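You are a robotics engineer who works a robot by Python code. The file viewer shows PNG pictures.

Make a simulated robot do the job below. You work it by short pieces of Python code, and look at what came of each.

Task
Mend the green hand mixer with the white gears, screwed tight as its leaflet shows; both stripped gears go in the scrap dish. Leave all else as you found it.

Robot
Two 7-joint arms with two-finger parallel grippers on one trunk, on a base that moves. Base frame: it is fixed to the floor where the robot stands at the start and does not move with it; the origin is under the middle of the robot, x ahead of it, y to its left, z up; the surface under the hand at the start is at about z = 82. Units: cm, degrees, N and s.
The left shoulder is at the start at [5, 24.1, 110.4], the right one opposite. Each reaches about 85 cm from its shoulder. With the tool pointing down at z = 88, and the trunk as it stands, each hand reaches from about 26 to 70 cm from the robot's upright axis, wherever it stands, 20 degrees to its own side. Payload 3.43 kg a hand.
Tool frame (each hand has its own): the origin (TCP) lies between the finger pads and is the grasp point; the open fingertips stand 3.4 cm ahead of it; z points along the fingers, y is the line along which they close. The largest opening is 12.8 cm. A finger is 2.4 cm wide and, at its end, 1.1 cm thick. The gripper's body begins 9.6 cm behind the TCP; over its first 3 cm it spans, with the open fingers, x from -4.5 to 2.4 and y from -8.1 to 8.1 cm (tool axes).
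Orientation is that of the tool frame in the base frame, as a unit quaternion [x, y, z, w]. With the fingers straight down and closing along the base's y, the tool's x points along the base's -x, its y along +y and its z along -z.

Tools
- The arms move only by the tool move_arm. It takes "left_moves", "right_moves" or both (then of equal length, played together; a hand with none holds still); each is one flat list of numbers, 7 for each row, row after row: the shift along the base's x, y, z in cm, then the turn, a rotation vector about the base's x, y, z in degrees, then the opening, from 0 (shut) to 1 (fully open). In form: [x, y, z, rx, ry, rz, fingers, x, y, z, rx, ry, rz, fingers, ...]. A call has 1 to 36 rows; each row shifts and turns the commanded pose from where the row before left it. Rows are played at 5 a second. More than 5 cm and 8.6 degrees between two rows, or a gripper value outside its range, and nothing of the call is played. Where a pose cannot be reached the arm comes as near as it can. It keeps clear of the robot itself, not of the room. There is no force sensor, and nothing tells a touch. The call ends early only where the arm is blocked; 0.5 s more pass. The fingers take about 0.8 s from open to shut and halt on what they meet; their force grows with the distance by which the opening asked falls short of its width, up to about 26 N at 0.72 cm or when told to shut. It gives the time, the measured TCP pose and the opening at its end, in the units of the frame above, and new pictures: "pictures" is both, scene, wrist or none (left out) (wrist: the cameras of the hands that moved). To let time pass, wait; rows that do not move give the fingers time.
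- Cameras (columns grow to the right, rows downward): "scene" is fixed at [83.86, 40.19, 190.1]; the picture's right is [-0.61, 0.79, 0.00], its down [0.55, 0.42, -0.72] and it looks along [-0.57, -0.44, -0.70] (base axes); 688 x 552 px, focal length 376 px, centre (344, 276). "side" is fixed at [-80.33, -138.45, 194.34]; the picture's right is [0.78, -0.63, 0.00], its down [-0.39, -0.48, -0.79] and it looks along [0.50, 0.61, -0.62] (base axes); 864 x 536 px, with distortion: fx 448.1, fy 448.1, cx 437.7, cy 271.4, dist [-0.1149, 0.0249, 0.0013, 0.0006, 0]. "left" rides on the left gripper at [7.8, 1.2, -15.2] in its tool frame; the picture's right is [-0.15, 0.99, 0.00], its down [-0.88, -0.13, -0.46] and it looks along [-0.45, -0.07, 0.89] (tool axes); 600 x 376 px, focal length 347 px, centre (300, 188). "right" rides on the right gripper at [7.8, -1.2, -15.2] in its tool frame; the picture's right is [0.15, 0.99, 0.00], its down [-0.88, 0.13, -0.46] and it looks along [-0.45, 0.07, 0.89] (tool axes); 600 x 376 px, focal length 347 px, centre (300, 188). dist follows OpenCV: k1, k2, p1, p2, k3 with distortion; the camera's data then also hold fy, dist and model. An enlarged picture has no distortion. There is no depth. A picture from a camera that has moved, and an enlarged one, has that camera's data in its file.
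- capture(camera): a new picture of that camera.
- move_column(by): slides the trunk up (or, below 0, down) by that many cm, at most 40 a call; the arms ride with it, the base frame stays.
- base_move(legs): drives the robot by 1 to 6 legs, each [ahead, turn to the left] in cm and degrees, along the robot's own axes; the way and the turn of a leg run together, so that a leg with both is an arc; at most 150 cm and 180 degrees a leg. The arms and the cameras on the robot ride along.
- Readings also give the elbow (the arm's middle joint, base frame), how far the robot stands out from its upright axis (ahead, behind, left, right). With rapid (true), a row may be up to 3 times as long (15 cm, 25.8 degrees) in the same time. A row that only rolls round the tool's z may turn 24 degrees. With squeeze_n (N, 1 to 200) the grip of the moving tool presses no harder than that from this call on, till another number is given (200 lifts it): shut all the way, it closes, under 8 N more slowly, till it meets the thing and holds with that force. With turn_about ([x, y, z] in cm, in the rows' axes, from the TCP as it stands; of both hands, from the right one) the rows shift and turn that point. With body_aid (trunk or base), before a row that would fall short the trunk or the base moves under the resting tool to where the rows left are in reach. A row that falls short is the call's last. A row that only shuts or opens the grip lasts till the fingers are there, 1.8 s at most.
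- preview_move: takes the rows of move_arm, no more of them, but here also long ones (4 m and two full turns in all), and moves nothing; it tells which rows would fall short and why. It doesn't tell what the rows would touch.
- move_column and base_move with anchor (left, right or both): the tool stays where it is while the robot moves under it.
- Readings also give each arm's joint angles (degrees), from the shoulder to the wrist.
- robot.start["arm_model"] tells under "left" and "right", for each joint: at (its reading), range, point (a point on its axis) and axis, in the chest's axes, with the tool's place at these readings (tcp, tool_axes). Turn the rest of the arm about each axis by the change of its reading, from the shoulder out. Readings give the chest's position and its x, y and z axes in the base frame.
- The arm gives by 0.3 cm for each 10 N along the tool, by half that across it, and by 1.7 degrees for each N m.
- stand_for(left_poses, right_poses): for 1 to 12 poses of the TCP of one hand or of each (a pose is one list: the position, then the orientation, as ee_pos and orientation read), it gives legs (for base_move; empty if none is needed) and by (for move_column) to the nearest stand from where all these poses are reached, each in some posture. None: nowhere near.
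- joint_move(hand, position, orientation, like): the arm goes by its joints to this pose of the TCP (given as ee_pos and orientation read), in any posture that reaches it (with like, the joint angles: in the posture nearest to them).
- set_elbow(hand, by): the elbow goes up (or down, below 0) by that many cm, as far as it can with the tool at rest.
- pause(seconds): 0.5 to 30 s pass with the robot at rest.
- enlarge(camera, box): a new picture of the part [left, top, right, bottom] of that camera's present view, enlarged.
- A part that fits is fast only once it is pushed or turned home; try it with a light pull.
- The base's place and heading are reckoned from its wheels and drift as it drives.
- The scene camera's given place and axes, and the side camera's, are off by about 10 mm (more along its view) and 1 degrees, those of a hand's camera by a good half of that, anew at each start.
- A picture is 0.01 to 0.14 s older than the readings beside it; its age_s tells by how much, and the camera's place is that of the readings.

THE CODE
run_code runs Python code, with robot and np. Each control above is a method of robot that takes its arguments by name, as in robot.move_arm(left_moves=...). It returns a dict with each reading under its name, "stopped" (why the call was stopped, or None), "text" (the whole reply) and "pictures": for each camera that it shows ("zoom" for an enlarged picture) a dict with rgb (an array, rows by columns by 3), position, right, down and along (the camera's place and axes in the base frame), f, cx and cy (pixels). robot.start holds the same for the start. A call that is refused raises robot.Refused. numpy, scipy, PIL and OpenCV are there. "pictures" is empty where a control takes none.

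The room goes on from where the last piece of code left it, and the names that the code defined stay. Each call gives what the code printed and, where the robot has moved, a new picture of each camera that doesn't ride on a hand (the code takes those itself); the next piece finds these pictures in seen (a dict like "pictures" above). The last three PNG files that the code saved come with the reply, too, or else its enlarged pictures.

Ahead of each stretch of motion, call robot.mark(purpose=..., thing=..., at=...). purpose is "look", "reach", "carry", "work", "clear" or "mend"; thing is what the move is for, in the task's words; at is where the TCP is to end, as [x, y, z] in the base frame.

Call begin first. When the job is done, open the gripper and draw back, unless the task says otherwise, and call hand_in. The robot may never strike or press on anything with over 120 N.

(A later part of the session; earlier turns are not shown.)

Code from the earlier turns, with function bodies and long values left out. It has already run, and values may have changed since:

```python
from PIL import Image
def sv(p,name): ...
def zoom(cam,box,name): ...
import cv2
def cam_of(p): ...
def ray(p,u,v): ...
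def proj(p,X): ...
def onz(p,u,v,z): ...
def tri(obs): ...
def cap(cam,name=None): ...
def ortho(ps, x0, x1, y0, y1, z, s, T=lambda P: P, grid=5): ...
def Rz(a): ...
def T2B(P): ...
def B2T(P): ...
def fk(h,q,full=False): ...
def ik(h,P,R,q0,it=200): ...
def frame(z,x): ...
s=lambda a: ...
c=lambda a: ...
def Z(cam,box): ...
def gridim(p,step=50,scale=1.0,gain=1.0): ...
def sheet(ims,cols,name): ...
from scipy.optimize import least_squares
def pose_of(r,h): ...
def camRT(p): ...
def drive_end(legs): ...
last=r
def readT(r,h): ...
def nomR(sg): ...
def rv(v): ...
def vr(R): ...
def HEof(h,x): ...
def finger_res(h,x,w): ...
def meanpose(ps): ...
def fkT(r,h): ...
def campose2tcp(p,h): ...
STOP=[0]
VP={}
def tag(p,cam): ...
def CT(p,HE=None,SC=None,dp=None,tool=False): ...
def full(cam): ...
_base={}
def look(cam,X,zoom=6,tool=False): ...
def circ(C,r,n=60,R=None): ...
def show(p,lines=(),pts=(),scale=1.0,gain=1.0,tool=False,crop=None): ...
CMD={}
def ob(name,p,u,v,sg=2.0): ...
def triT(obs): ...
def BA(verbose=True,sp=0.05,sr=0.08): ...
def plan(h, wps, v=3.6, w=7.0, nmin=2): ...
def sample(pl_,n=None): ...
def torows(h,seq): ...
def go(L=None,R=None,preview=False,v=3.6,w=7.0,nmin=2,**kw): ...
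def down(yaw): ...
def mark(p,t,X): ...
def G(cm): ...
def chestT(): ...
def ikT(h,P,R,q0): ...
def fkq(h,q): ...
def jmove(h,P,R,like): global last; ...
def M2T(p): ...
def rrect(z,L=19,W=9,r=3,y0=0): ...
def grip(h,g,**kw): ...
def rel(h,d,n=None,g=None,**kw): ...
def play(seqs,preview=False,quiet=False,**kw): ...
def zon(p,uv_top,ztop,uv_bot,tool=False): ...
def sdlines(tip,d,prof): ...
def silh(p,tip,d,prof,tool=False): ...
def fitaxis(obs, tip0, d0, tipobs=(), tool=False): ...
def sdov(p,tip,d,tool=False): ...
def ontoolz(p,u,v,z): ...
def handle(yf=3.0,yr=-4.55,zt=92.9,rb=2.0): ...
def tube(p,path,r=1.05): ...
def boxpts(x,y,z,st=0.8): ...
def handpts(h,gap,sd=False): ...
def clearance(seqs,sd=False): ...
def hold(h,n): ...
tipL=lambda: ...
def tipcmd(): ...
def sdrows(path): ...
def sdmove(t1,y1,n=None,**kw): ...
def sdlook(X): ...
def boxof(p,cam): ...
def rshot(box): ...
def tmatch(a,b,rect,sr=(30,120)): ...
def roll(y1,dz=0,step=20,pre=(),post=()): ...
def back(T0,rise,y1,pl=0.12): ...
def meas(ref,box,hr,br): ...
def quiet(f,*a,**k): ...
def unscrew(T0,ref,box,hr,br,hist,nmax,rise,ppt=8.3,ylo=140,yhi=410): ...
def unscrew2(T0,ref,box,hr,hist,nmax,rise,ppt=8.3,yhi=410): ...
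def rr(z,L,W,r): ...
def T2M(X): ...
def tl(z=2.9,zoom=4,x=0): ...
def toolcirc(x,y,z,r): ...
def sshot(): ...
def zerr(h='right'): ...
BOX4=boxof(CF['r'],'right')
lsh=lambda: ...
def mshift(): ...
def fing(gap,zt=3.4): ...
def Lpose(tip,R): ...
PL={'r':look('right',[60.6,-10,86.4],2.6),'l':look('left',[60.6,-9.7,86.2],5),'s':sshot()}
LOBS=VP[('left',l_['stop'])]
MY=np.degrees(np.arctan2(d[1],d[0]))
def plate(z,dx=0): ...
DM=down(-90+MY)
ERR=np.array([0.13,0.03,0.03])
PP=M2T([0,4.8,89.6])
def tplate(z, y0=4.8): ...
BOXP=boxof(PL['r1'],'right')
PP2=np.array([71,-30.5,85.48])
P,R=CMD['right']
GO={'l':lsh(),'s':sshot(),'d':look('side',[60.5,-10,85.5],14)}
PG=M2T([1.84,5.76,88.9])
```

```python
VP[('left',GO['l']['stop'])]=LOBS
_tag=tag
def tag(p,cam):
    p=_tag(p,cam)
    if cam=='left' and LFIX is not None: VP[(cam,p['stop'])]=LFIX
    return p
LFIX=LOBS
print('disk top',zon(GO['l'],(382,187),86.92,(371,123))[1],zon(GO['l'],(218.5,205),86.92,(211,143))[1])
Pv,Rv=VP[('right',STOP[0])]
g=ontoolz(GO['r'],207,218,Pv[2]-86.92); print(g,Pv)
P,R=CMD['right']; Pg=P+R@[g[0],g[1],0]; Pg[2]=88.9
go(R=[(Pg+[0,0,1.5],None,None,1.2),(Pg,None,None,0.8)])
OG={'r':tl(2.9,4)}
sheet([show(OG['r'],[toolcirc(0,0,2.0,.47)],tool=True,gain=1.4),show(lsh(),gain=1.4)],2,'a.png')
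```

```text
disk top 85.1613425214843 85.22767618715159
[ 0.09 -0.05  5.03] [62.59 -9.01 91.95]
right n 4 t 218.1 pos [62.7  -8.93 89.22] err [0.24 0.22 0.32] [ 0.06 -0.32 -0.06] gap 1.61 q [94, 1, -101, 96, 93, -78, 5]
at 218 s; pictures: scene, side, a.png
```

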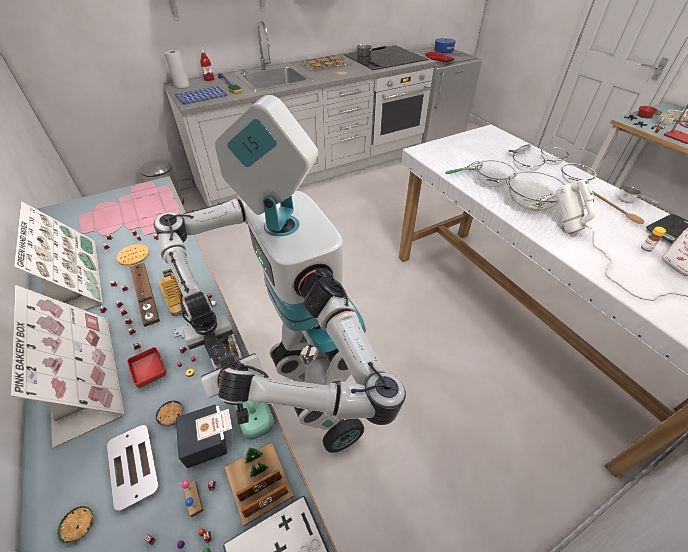

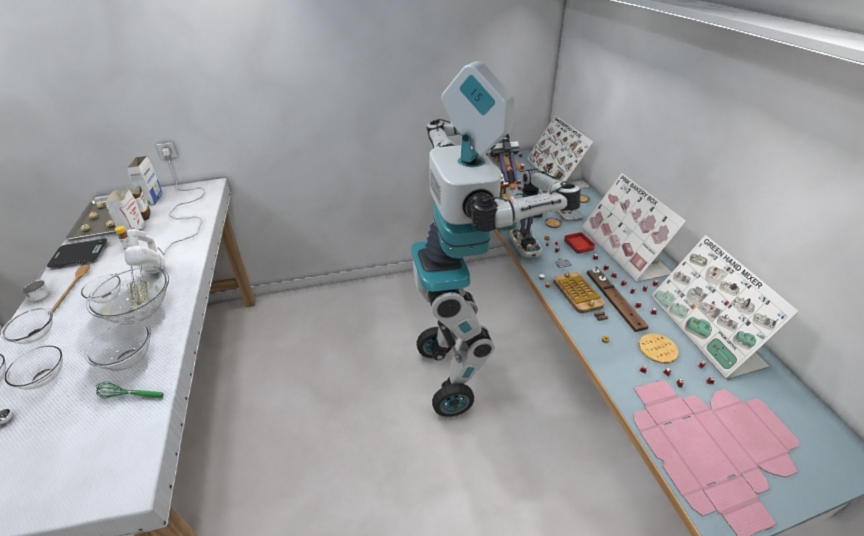

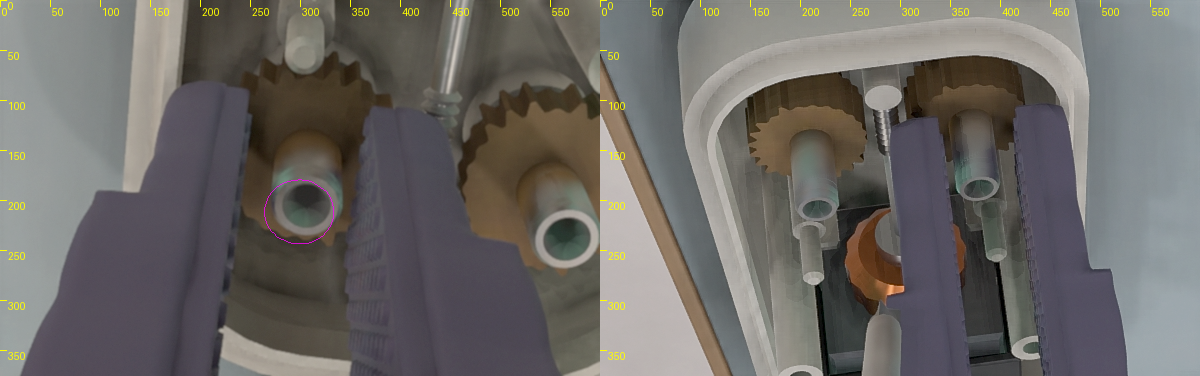

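```python
P,R=CMD['right']; P=P+[-0.12,0,0.22]
play({'right':[(P,R,G(1.25)),(P,R,0),(P,R,0),(P,R,0)]})
OG['pose']=CMD['right']; OG['meas']=readT(last,'right'); OG['r0']=rshot(BOX4); OG['l0']=lsh()
mark('carry','far stripped gear',[84,-19.5,88])
play({'right':[(P+[0,0,z],R,0) for z in (0.15,0.35,0.6)]})
OG['r1']=rshot(BOX4); OG['l1']=lsh()
print('rim',tmatch(GO['l'],OG['l0'],(120,10,460,55),(20,10)),tmatch(GO['l'],OG['l1'],(120,10,460,55),(20,10)))
sheet([show(OG[k],gain=1.4) for k in ('r0','l0','r1','l1')],2,'a.png')
```

```text
right n 4 t 219.2 pos [62.54 -9.1  89.23] err [0.2  0.05 0.11] [-0.03  0.16  0.1 ] gap 0.88 q [94, 1, -101, 96, 93, -78, 5]
right n 3 t 220.1 pos [62.35 -9.17 89.83] err [ 0.01 -0.02  0.11] [-0.03  0.16  0.1 ] gap 0.88 q [95, 1, -101, 96, 94, -79, 5]
rim [-1.64 -0.97  0.93] [-1.34 -0.77  0.92]
at 220 s; pictures: scene, side, a.png
```

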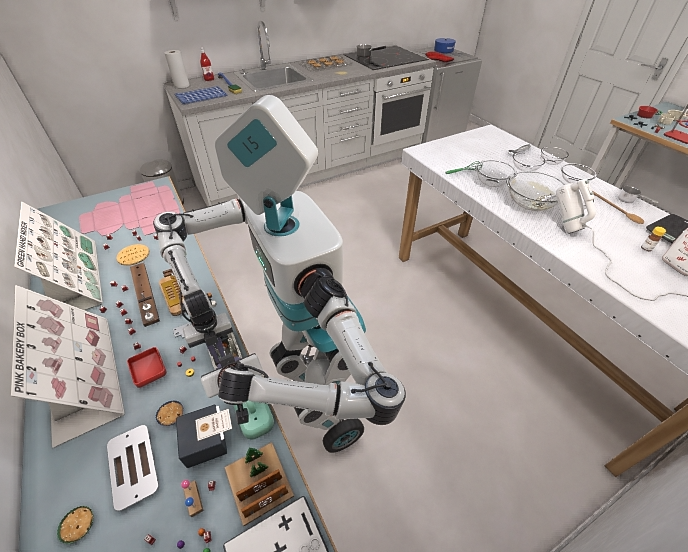

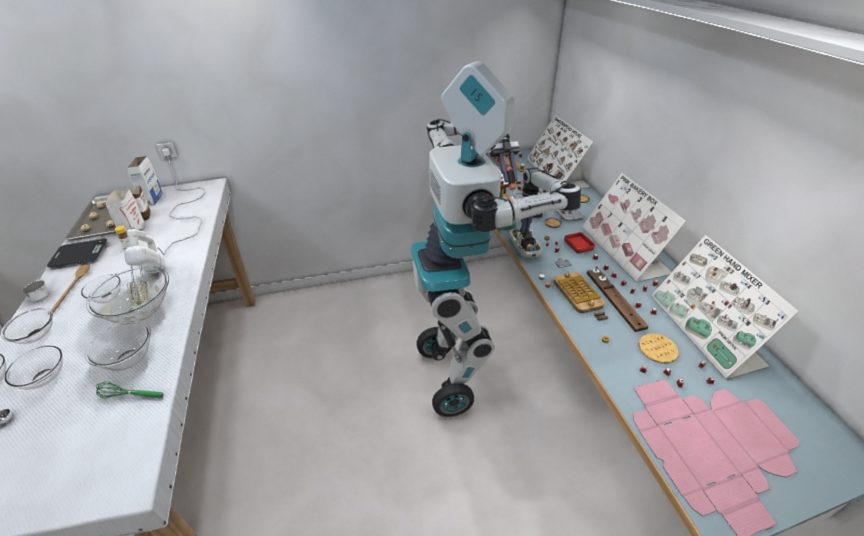

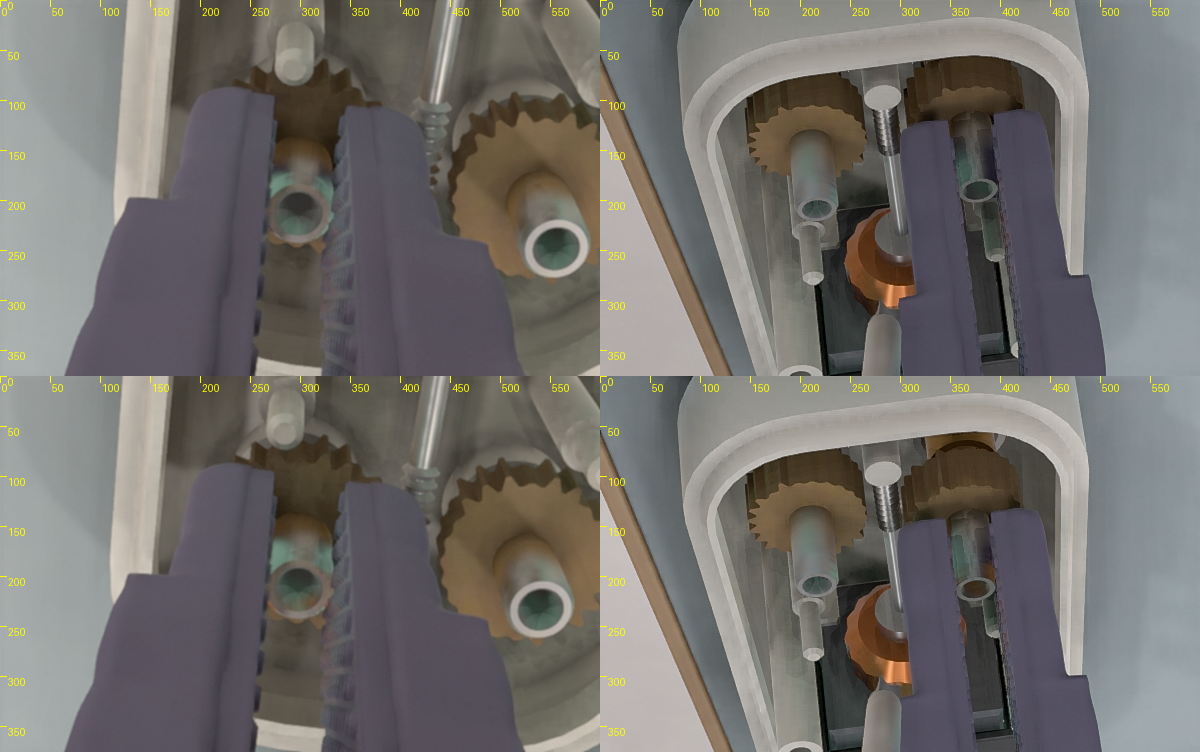

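```python
P,R=OG['pose']
play({'right':[(P+[0.06,0,z],R,0) for z in (1.0,1.6,2.2,2.6)]})
OG['l2']=lsh(); OG['l2z']=look('left',M2T([1.0,5.76,85.3]),8); OG['r2']=rshot(BOX4)
dishv=look('scene',[85,-19.5,83],7)
sheet([show(OG['l2z'],gain=1.5),show(OG['r2'],gain=1.4),show(dishv).crop((44,90,644,466)),show(look('side',[85,-19.5,83],9)).crop((132,80,732,456))],2,'a.png')
```

```text
right n 4 t 221.3 pos [62.39 -9.09 91.78] err [-0.01  0.06  0.06] [-0.03  0.16  0.1 ] gap 0.88 q [96, 1, -98, 96, 96, -81, 5]
at 221 s; pictures: scene, side, a.png
```

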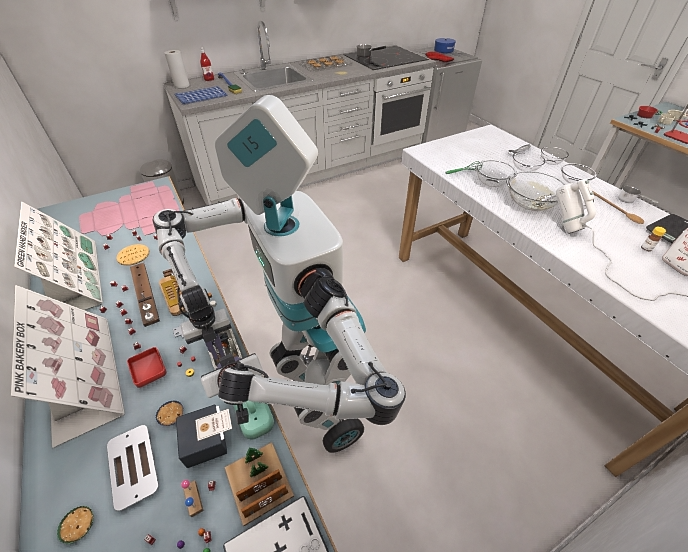

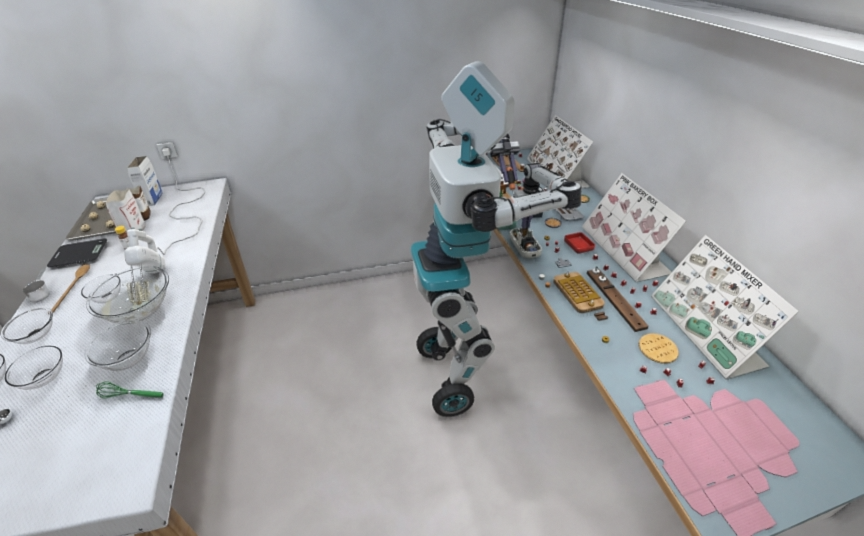

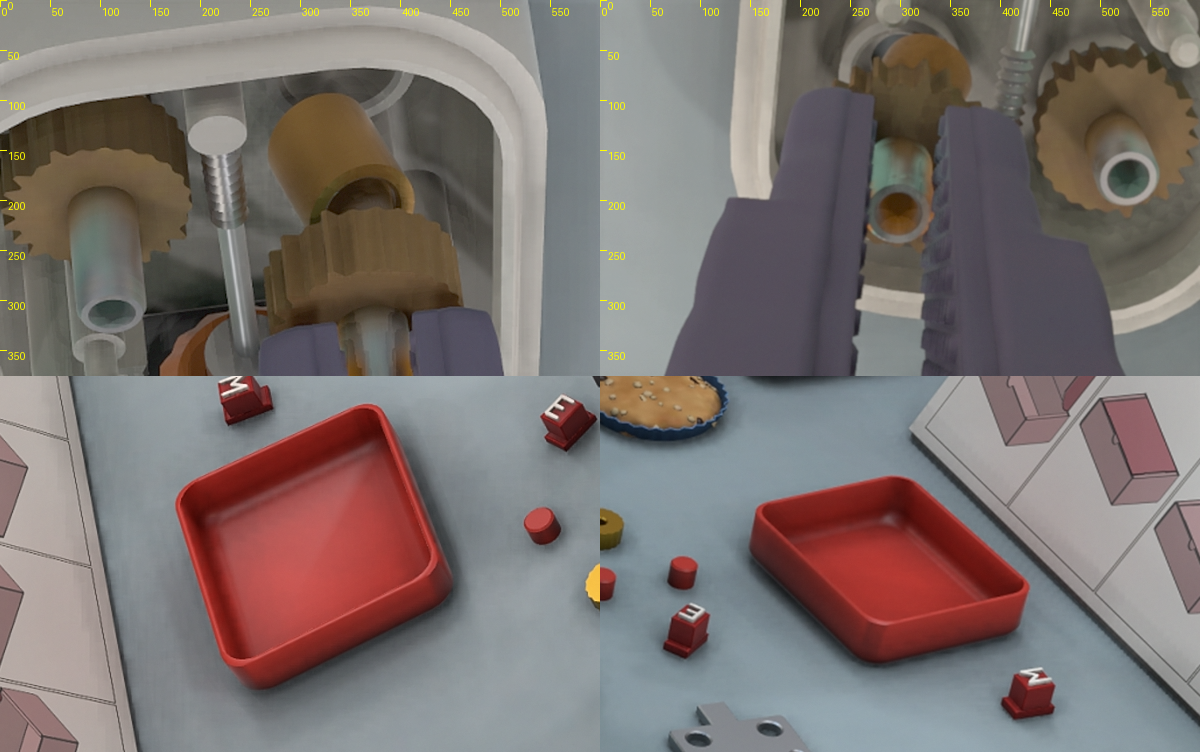

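```python
Xb=M2T([1.6,5.76,84.6])
Bu={'l':look('left',Xb,11),'r':look('right',Xb+[0,-0.3,0],8),'s':look('scene',Xb,24),'d':look('side',Xb,30)}
sheet([show(Bu['l'],gain=1.6),show(Bu['r'],gain=1.6),show(Bu['s'],gain=1.4).crop((44,90,644,466)),show(Bu['d'],gain=1.5).crop((132,80,732,456))],2,'a.png')
Image.open('leaf.png').crop((420,140,800,540)).resize((950,1000),Image.LANCZOS).save('b.png')
```

```text
at 221 s; pictures: a.png, b.png
```

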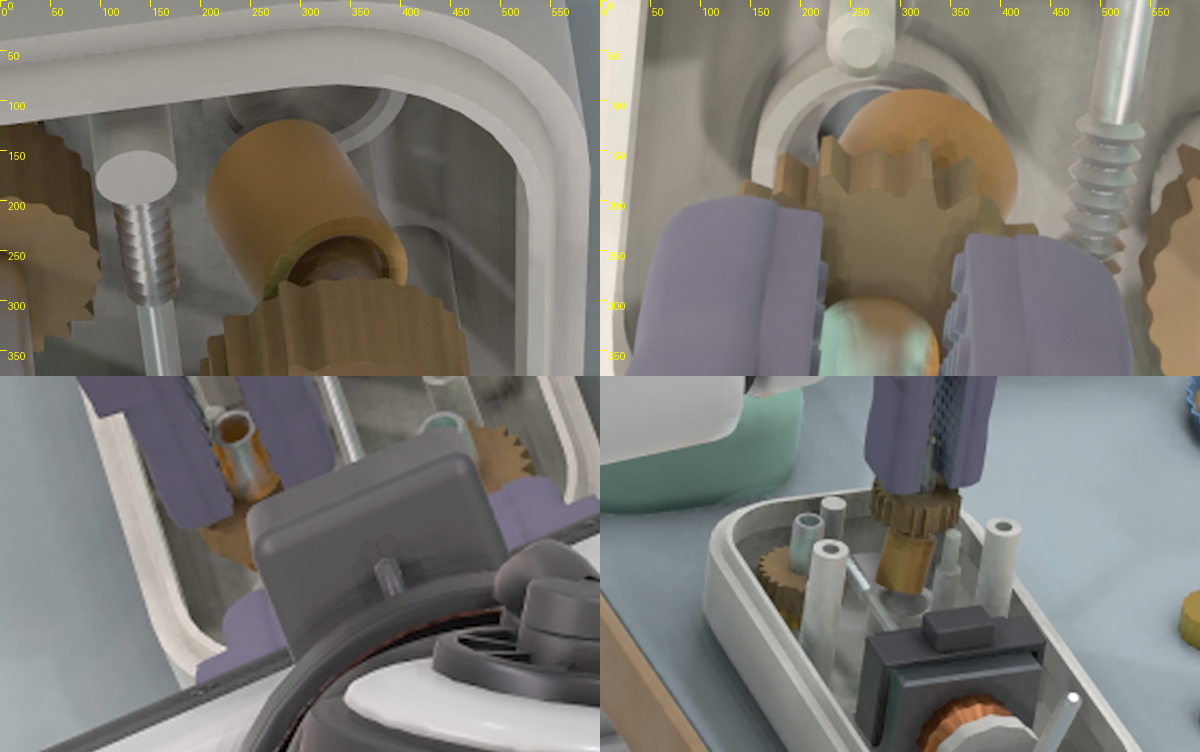

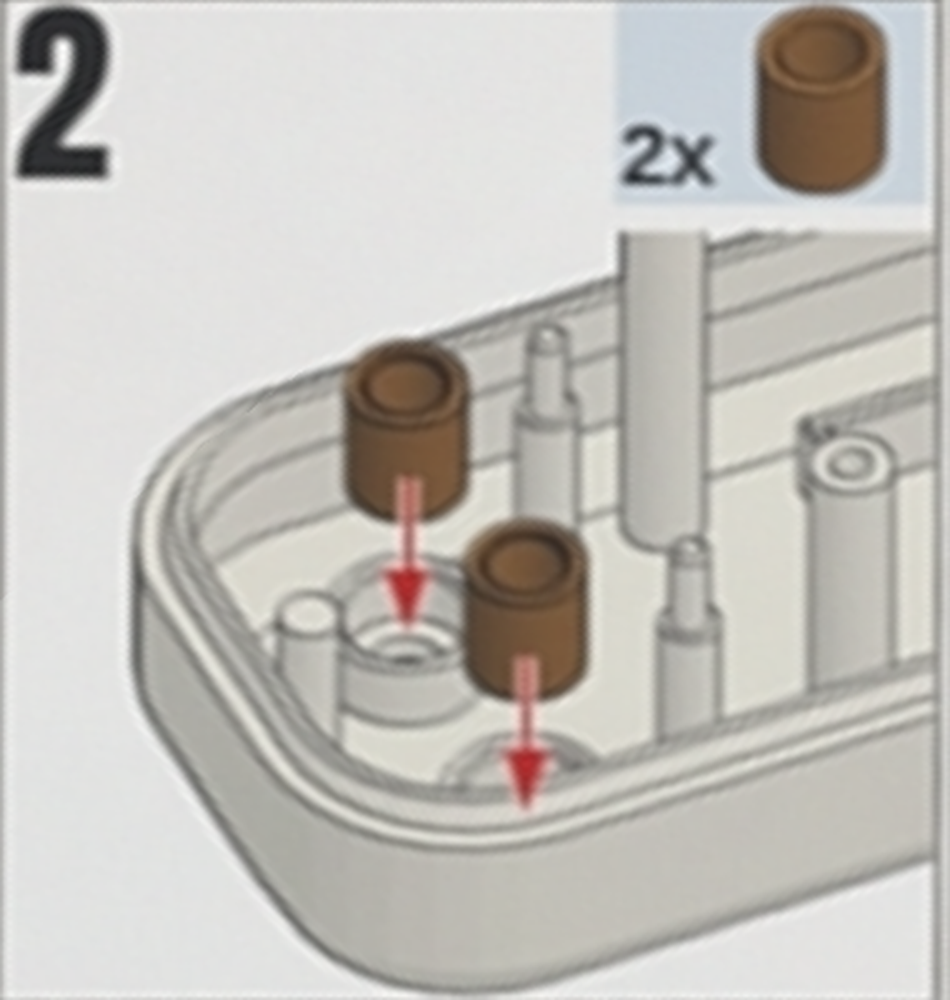

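```python
from scipy.spatial import ConvexHull
def cyl(cb,ax,r,L):
    ax=np.array(ax,float);ax/=np.linalg.norm(ax);R=frame(ax,[1,0.1,0]); return [circ(cb,r,R=R),circ(np.array(cb)+ax*L,r,R=R)]
def hulld(p,pts,uv):
    q=proj(CT(p),np.vstack(pts)); eq=ConvexHull(q).equations; return (np.array(uv,float)@eq[:,:2].T+eq[:,2]).max(1)
def curved(p,C_,uv):
    q=proj(CT(p),C_); a,b=q[:-1],q[1:]; o=[]
    for x in np.array(uv,float):
        t=np.clip(((x-a)*(b-a)).sum(1)/((b-a)**2).sum(1),0,1); o.append(np.linalg.norm(a+(b-a)*t[:,None]-x,axis=1).min())
    return np.array(o)
sil={'l':[(207,185),(222,147),(255,126),(290,119),(325,130),(345,157),(375,205),(407,265),(225,235),(255,290)],
     'r':[(245,125),(280,97),(320,89),(370,103),(405,140),(418,185)],
     'd':[(276+132,208+80),(281+132,180+80),(295+132,216+80),(312+132,218+80),(327+132,212+80),(332+132,185+80),(335+132,165+80)]}
toprim=[(268,275),(300,232),(350,217),(390,232),(407,265)]
def bres(x):
    cs=cyl(x[:3],[x[3],x[4],1],x[5],x[6]); o=[hulld(Bu[k],cs,sil[k])*(1 if k!='d' else 0.8) for k in sil]+[curved(Bu['l'],cs[1],toprim)]
    return np.r_[np.concatenate(o),(x[6]-1.8)/0.3]
so=least_squares(bres,np.r_[M2T([1.3,5.76,84.0]),0.25,0,0.82,1.8]); xb=so.x
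print(T2M(xb[:3]),xb[3:],np.round(so.fun,1)); cs=cyl(xb[:3],[xb[3],xb[4],1],xb[5],xb[6]); print('top',T2M(cs[1][:-1].mean(0)),'lowest',cs[0][:,2].min())
ring={'l':[(208,122),(345,150),(385,128),(405,100)],'r':[(152,170),(170,105),(215,68),(330,55),(380,110)]}
so=least_squares(lambda x:np.concatenate([curved(Bu[k],circ(x[:3],x[3]),ring[k]) for k in ring]),np.r_[M2T([1.84,5.76,83.3]),1.2]); xs=so.x; print('socket',T2M(xs[:3]),xs[3],np.round(so.fun,1))
Pv,Rv=VP[('right',STOP[0])]; print('hand',T2M(Pv))
ls=cs+[circ(xs[:3],xs[3])]
sheet([show(Bu['l'],ls,gain=1.6),show(Bu['r'],ls,gain=1.6),show(Bu['d'],ls,gain=1.5,scale=2).crop((580,350,1180,726))],2,'a.png')
```

```text
[ 1.38  5.36 84.19] [0.27 0.31 0.76 1.92] [ 1.6  3.8 -1.  -2.7 -1.9 -1.5 -1.1  1.6 -3.1 -2.1  3.5 -2.2 -1.9 -0.1 -0.6  2.4  1.1 -2.5  2.7  2.6  5.8  4.7  3.4  1.2  1.7  1.   1.2  1.6  0.4]
top [ 1.83  5.93 85.97] lowest 83.89816814711708
socket [ 1.79  5.71 83.35] 1.0916857030716762 [0.4 1.3 0.8 0.9 0.7 0.6 4.1 4.9 2.9]
hand [ 1.77  5.73 91.77]
at 221 s; pictures: a.png
```

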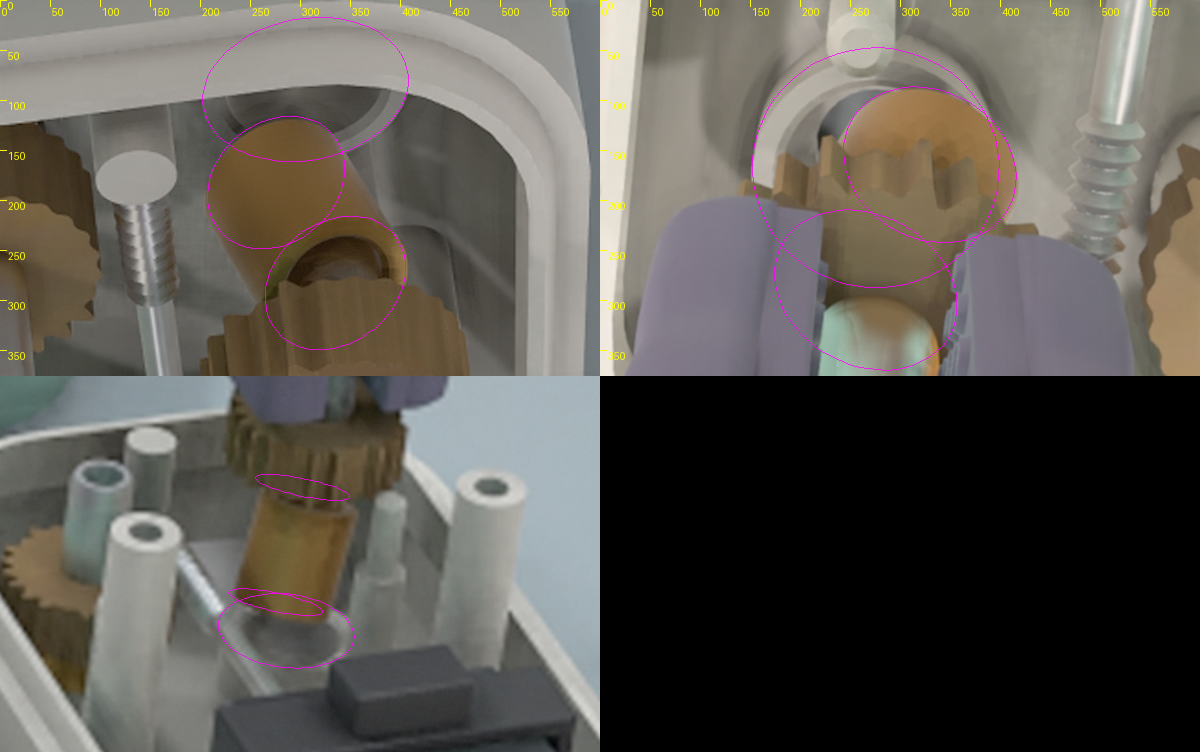

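```python
BOXBL=boxof(Bu['l'],'left')
def dbox(X,zoom):
    b=_base[[k for k in _base if k[0]=='side'][0]]; uv=proj(CT(b),X); xn=(uv-[b['cx'],b['cy']])/b['f']; r2=xn@xn; uv=xn*(1-0.1149*r2+0.0249*r2*r2)*b['f']+[b['cx'],b['cy']]
    w,h=864/zoom,536/zoom; return [uv[0]-w/2,uv[1]-h/2,uv[0]+w/2,uv[1]+h/2]
BOXD=dbox(Xb,30)
def bview(extra=()):
    V={'l':tag(Z('left',BOXBL),'left'),'r':look('right',Xb+[0,-0.3,-0.5],8),'d':tag(Z('side',BOXD),'side')}
    ls=[circ(xs[:3],xs[3])]+list(extra)
    sheet([show(V['l'],ls,gain=1.6),show(V['r'],ls,gain=1.6),show(V['d'],ls,gain=1.5,scale=2).crop((580,350,1180,726)),show(lsh(),gain=1.4)],2,'a.png'); return V
mark('mend','far bush',CMD['right'][0]+[0,0,-1.5])
P,R=CMD['right']; PB0=P.copy()
play({'right':[(P+d,R,0) for d in ([0.15,0.08,-0.05],[0.33,0.17,-0.2],[0.43,0.2,-0.4],[0.43,0.2,-0.55])]})
V=bview()
```

```text
right n 4 t 222.5 pos [63.   -8.9  91.18] err [0.17 0.05 0.01] [0.06 0.09 0.1 ] gap 0.88 q [96, 1, -99, 95, 95, -81, 4]
at 223 s; pictures: scene, side, a.png
```

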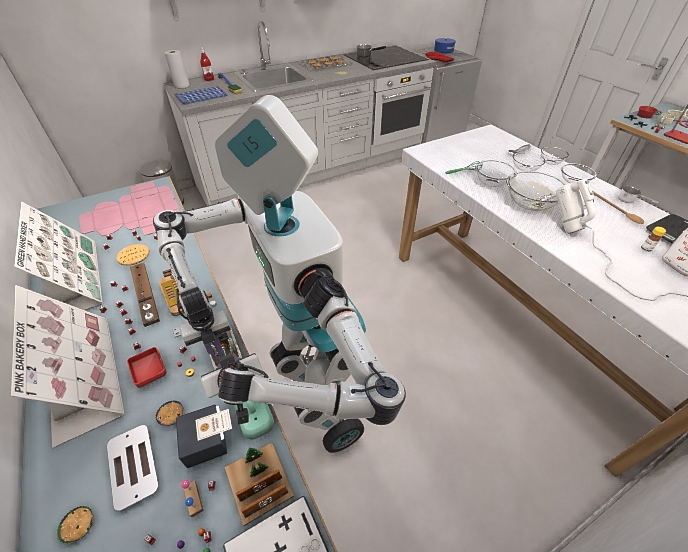

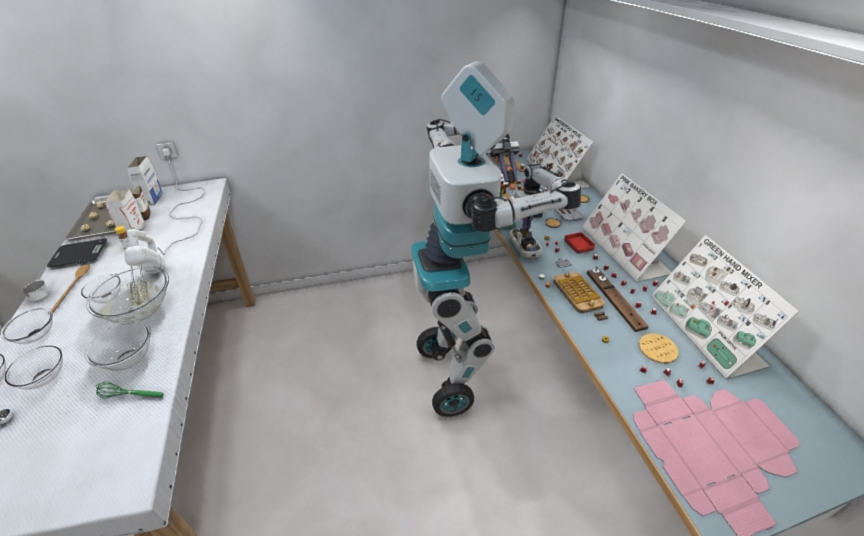

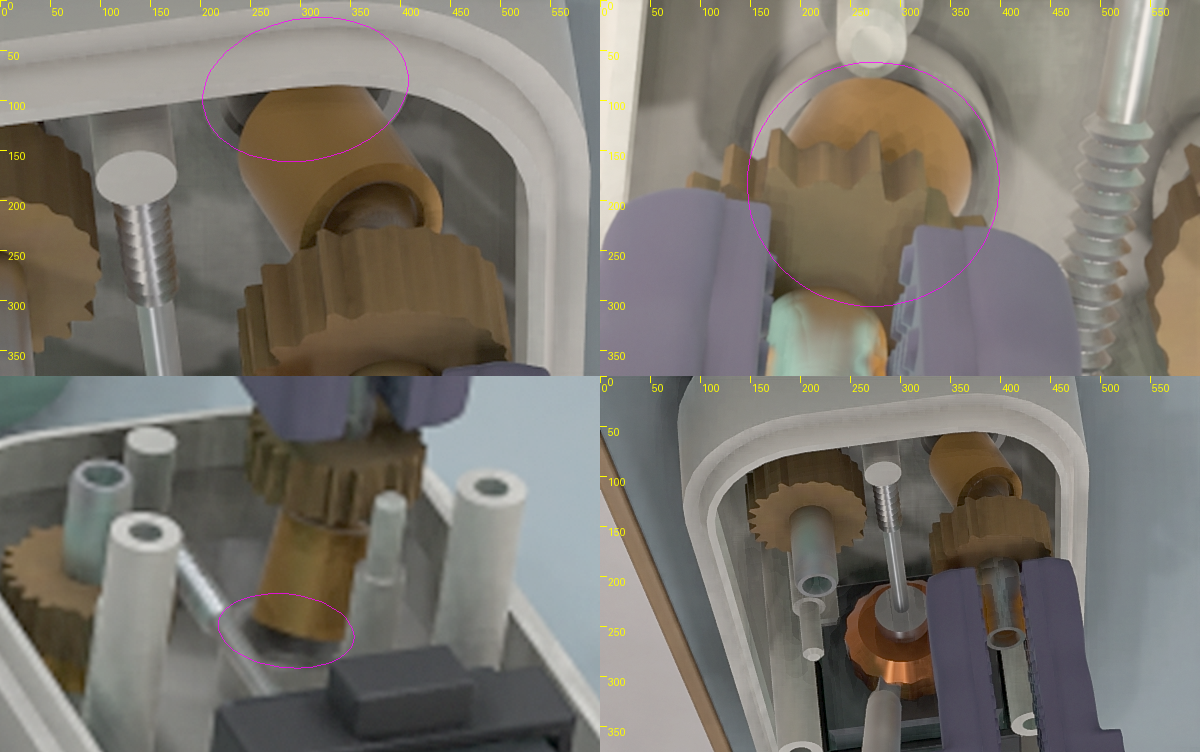

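```python
play({'right':[(PB0+d,R,0) for d in ([0.42,0.2,-0.7],[0.39,0.19,-0.85],[0.33,0.16,-1.0])]})
V=bview()
```

```text
right n 3 t 223.5 pos [62.66 -8.96 90.95] err [-0.07  0.03  0.23] [ 0.22  0.13 -0.06] gap 0.88 q [95, 1, -99, 96, 95, -80, 4]
at 224 s; pictures: scene, side, a.png
```

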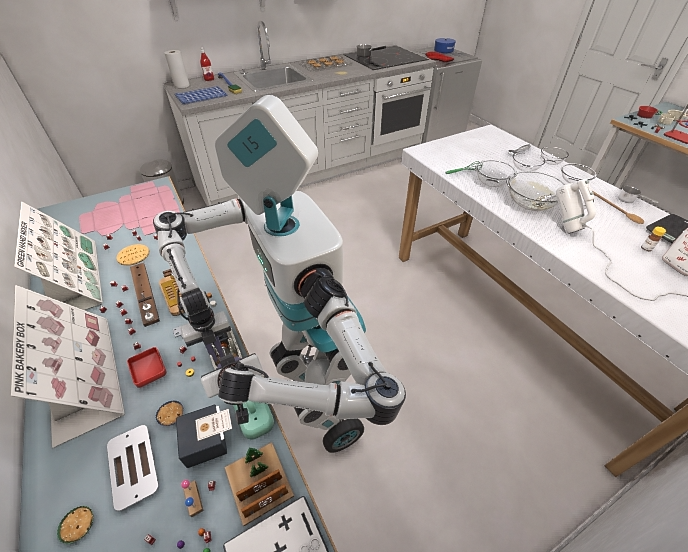

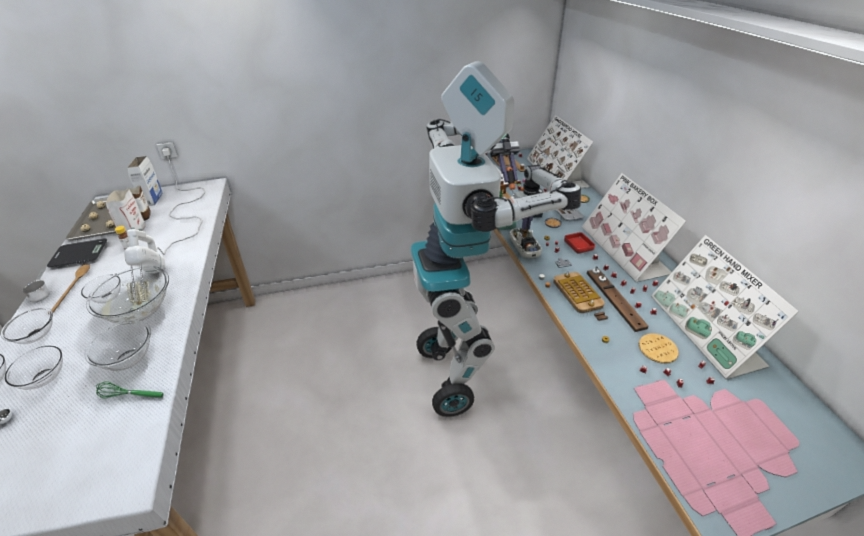

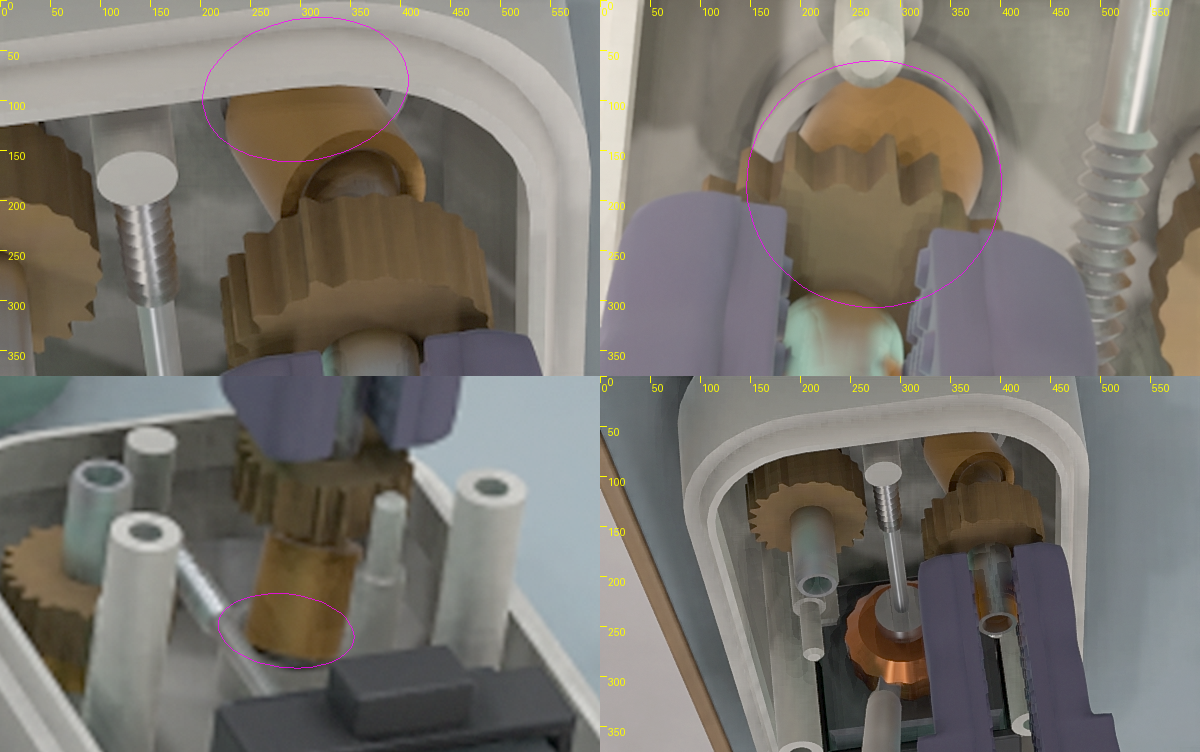

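```python
play({'right':[(PB0+d,R,0) for d in ([0.26,0.12,-1.05],[0.18,0.08,-1.12],[0.1,0.04,-1.2])]})
V=bview(); print(zerr(), T2M(VP[('right',STOP[0])][0]))
```

```text
right n 3 t 224.6 pos [62.72 -9.19 90.52] err [ 0.22 -0.08  0.  ] [ 0.    0.   -0.06] gap 0.88 q [95, 1, -100, 96, 94, -80, 5]
-0.06698401785538977 [ 1.95  5.63 90.43]
at 225 s; pictures: scene, side, a.png
```

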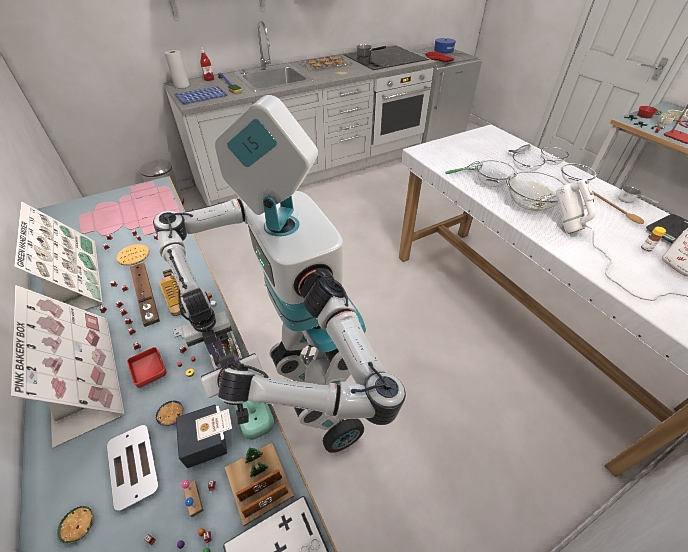

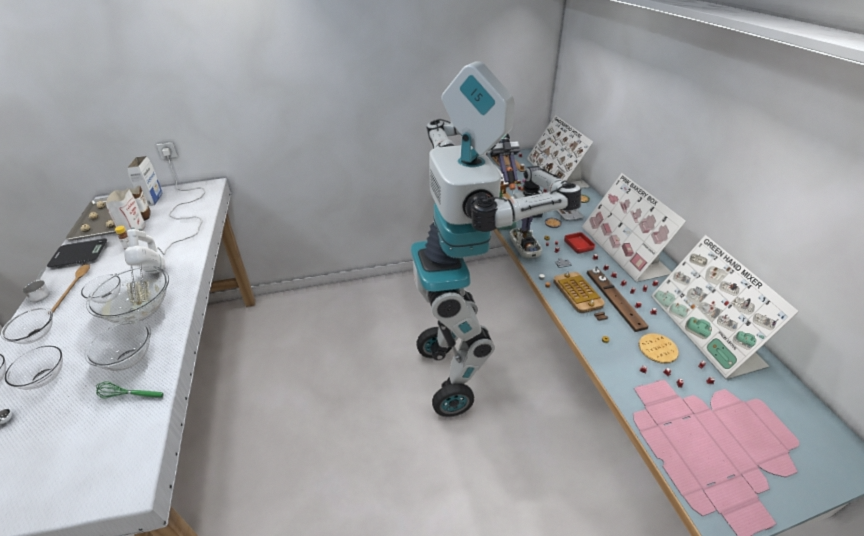

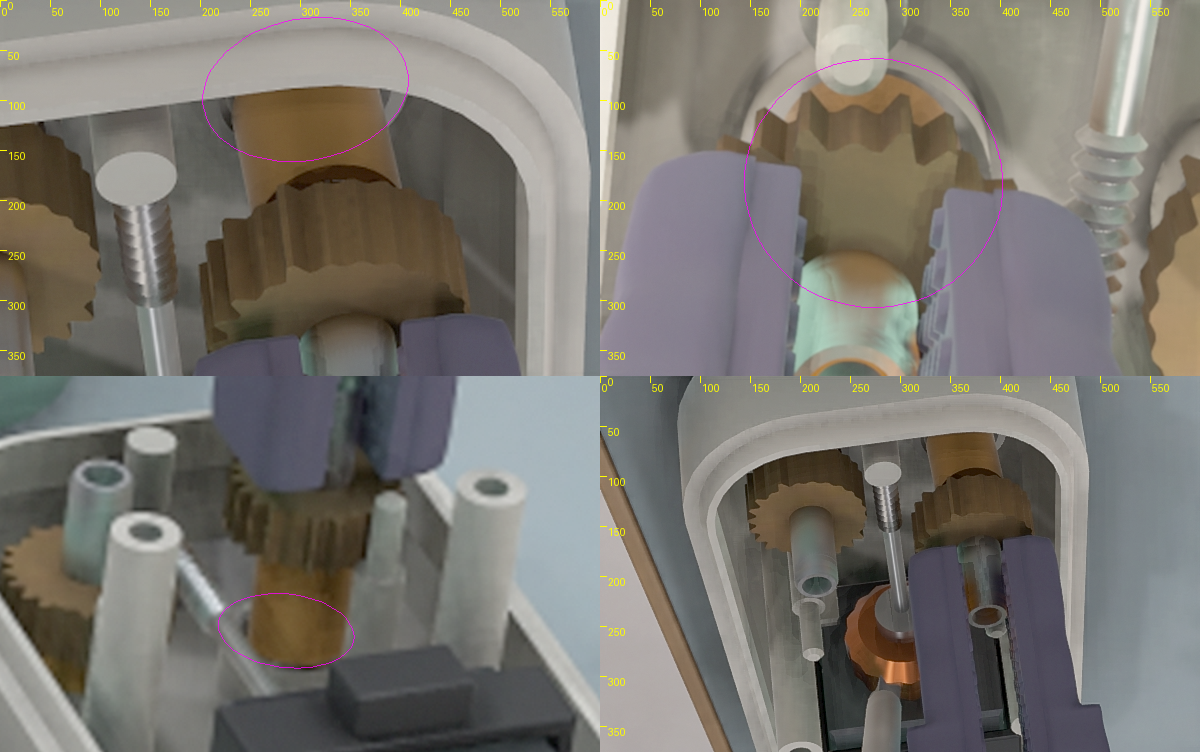

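```python
play({'right':[(PB0+d,R,0) for d in ([0.06,0.1,-1.2],[0.03,0.15,-1.3],[0.03,0.15,-1.5])]})
V=bview(); print(zerr(), T2M(VP[('right',STOP[0])][0]))
```

```text
right n 3 t 225.4 pos [62.45 -9.03 90.35] err [ 0.02 -0.03  0.13] [ 0.    0.   -0.06] gap 0.88 q [95, 1, -100, 96, 94, -80, 5]
0.13088893797139178 [ 1.75  5.68 90.38]
at 225 s; pictures: scene, side, a.png
```

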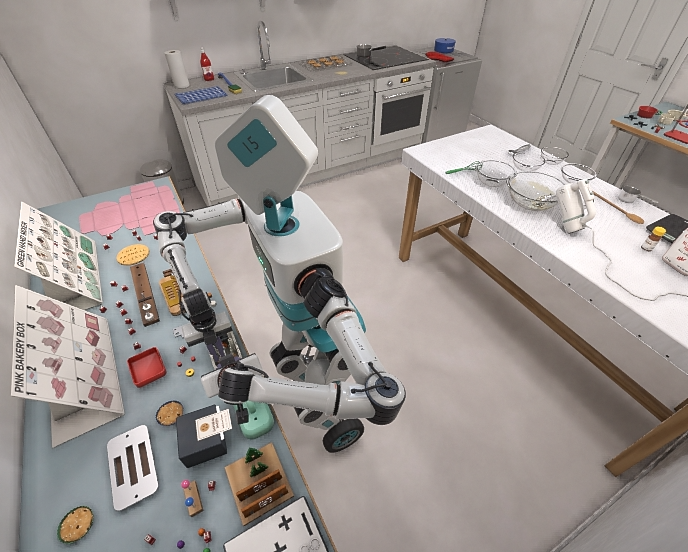

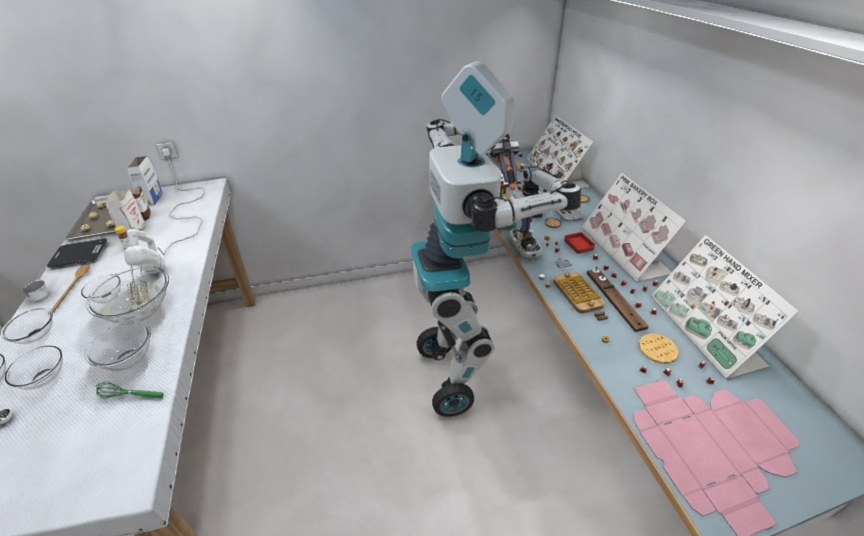

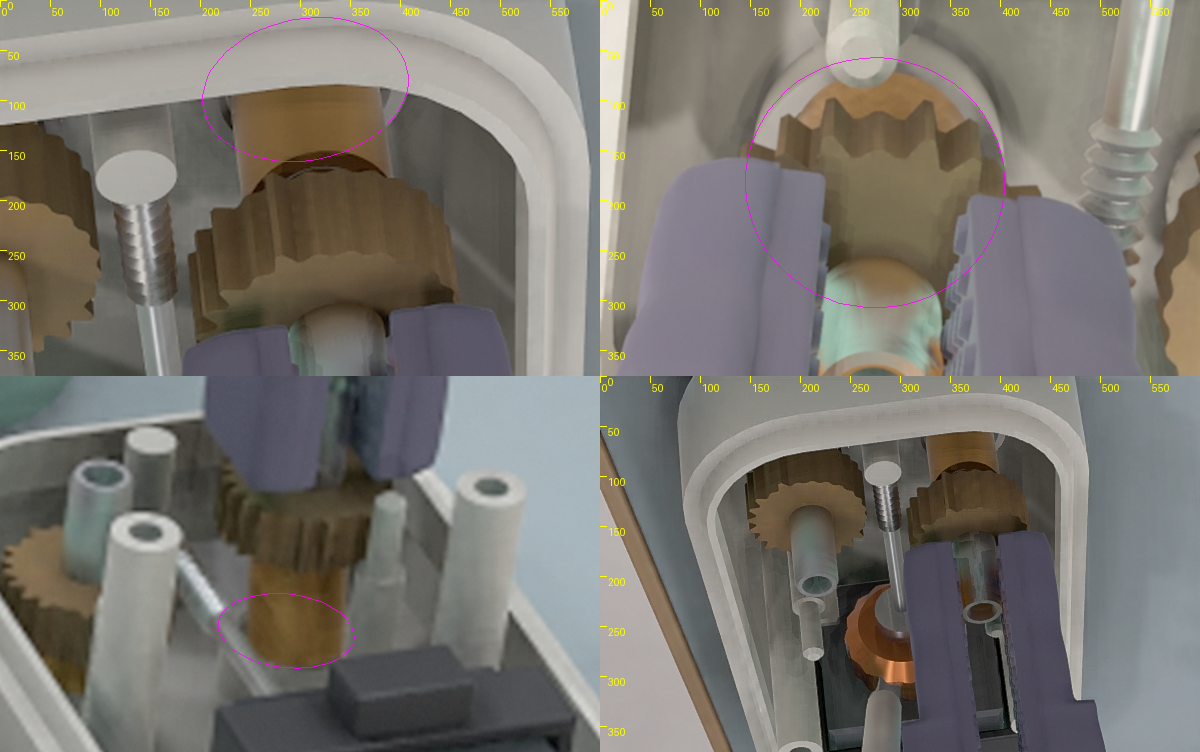

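```python
V0=V
play({'right':[(PB0+d,R,0) for d in ([0.04,0.16,-1.65],[0.04,0.16,-1.8])]})
V=bview(); print(zerr(), T2M(VP[('right',STOP[0])][0]),tmatch(V0['l'],V['l'],(200,180,440,300),(20,40)))
```

```text
right n 2 t 226.2 pos [62.62 -8.97 89.86] err [ 0.18  0.02 -0.06] [ 0.06  0.09 -0.06] gap 0.88 q [96, 1, -101, 96, 95, -79, 5]
-0.03464701310602436 [ 1.92  5.8  89.89] [  0.16 -40.     0.73]
at 226 s; pictures: scene, side, a.png
```

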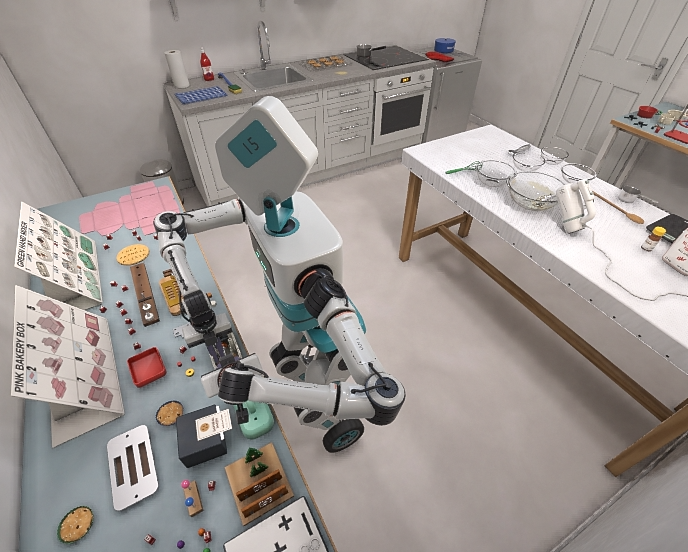

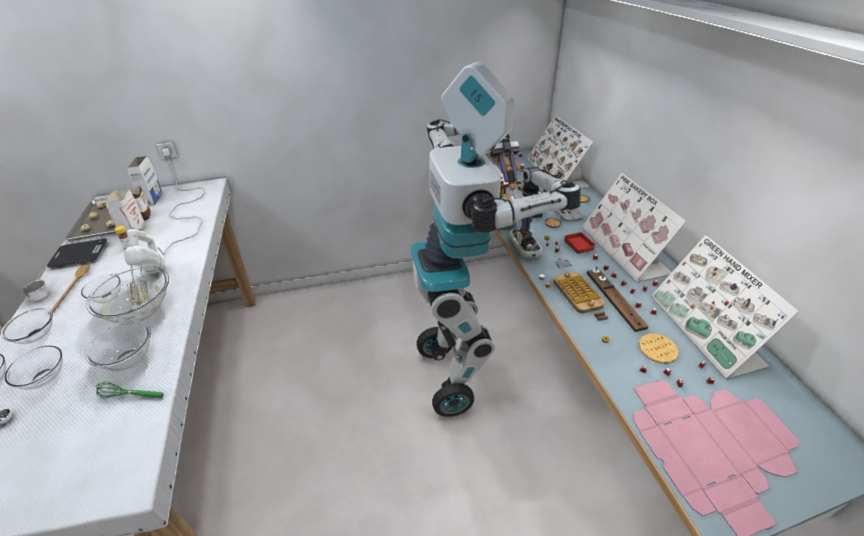

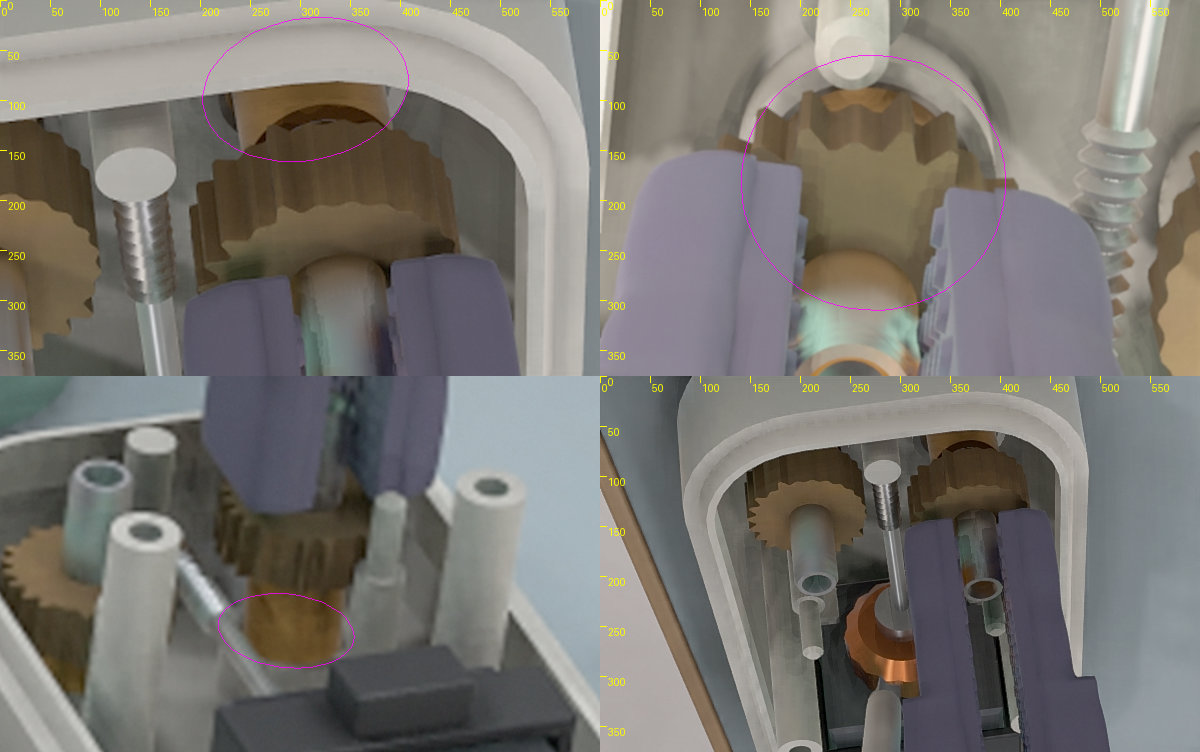

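```python
def refine_circle(p,u,v,ru,rv_=None,pol=None,band=5):
    # ellipse centre by edge search along rays
    g=cv2.GaussianBlur(cv2.cvtColor(np.ascontiguousarray(p['rgb']),cv2.COLOR_RGB2GRAY).astype(np.float32),(0,0),0.8); rv_=rv_ or ru; pts=[]
    from scipy.ndimage import map_coordinates
    for a in np.linspace(0,2*np.pi,48,endpoint=False):
        t=np.linspace(-band,band,41); e=np.array([ru*np.cos(a),rv_*np.sin(a)]); n=e/np.linalg.norm(e); q=np.array([u,v])+e+t[:,None]*n
        pr=map_coordinates(g,[q[:,1]-.5,q[:,0]-.5],order=1); d=np.gradient(pr); d=np.abs(d) if pol is None else d*pol; pts.append(q[np.argmax(d)])
    el=cv2.fitEllipse(np.float32(pts)); return np.round(el[0],1),np.round(el[1],1)
W1={'r':rshot(BOX4),'l':look('left',M2T([0.5,5.2,87]),8)}
sheet([show(W1['r'],gain=1.4),show(W1['l'],gain=1.4),show(OG['r0'],gain=1.4),show(GO['r'],gain=1.4)],2,'a.png')
```

```text
at 226 s; pictures: a.png
```

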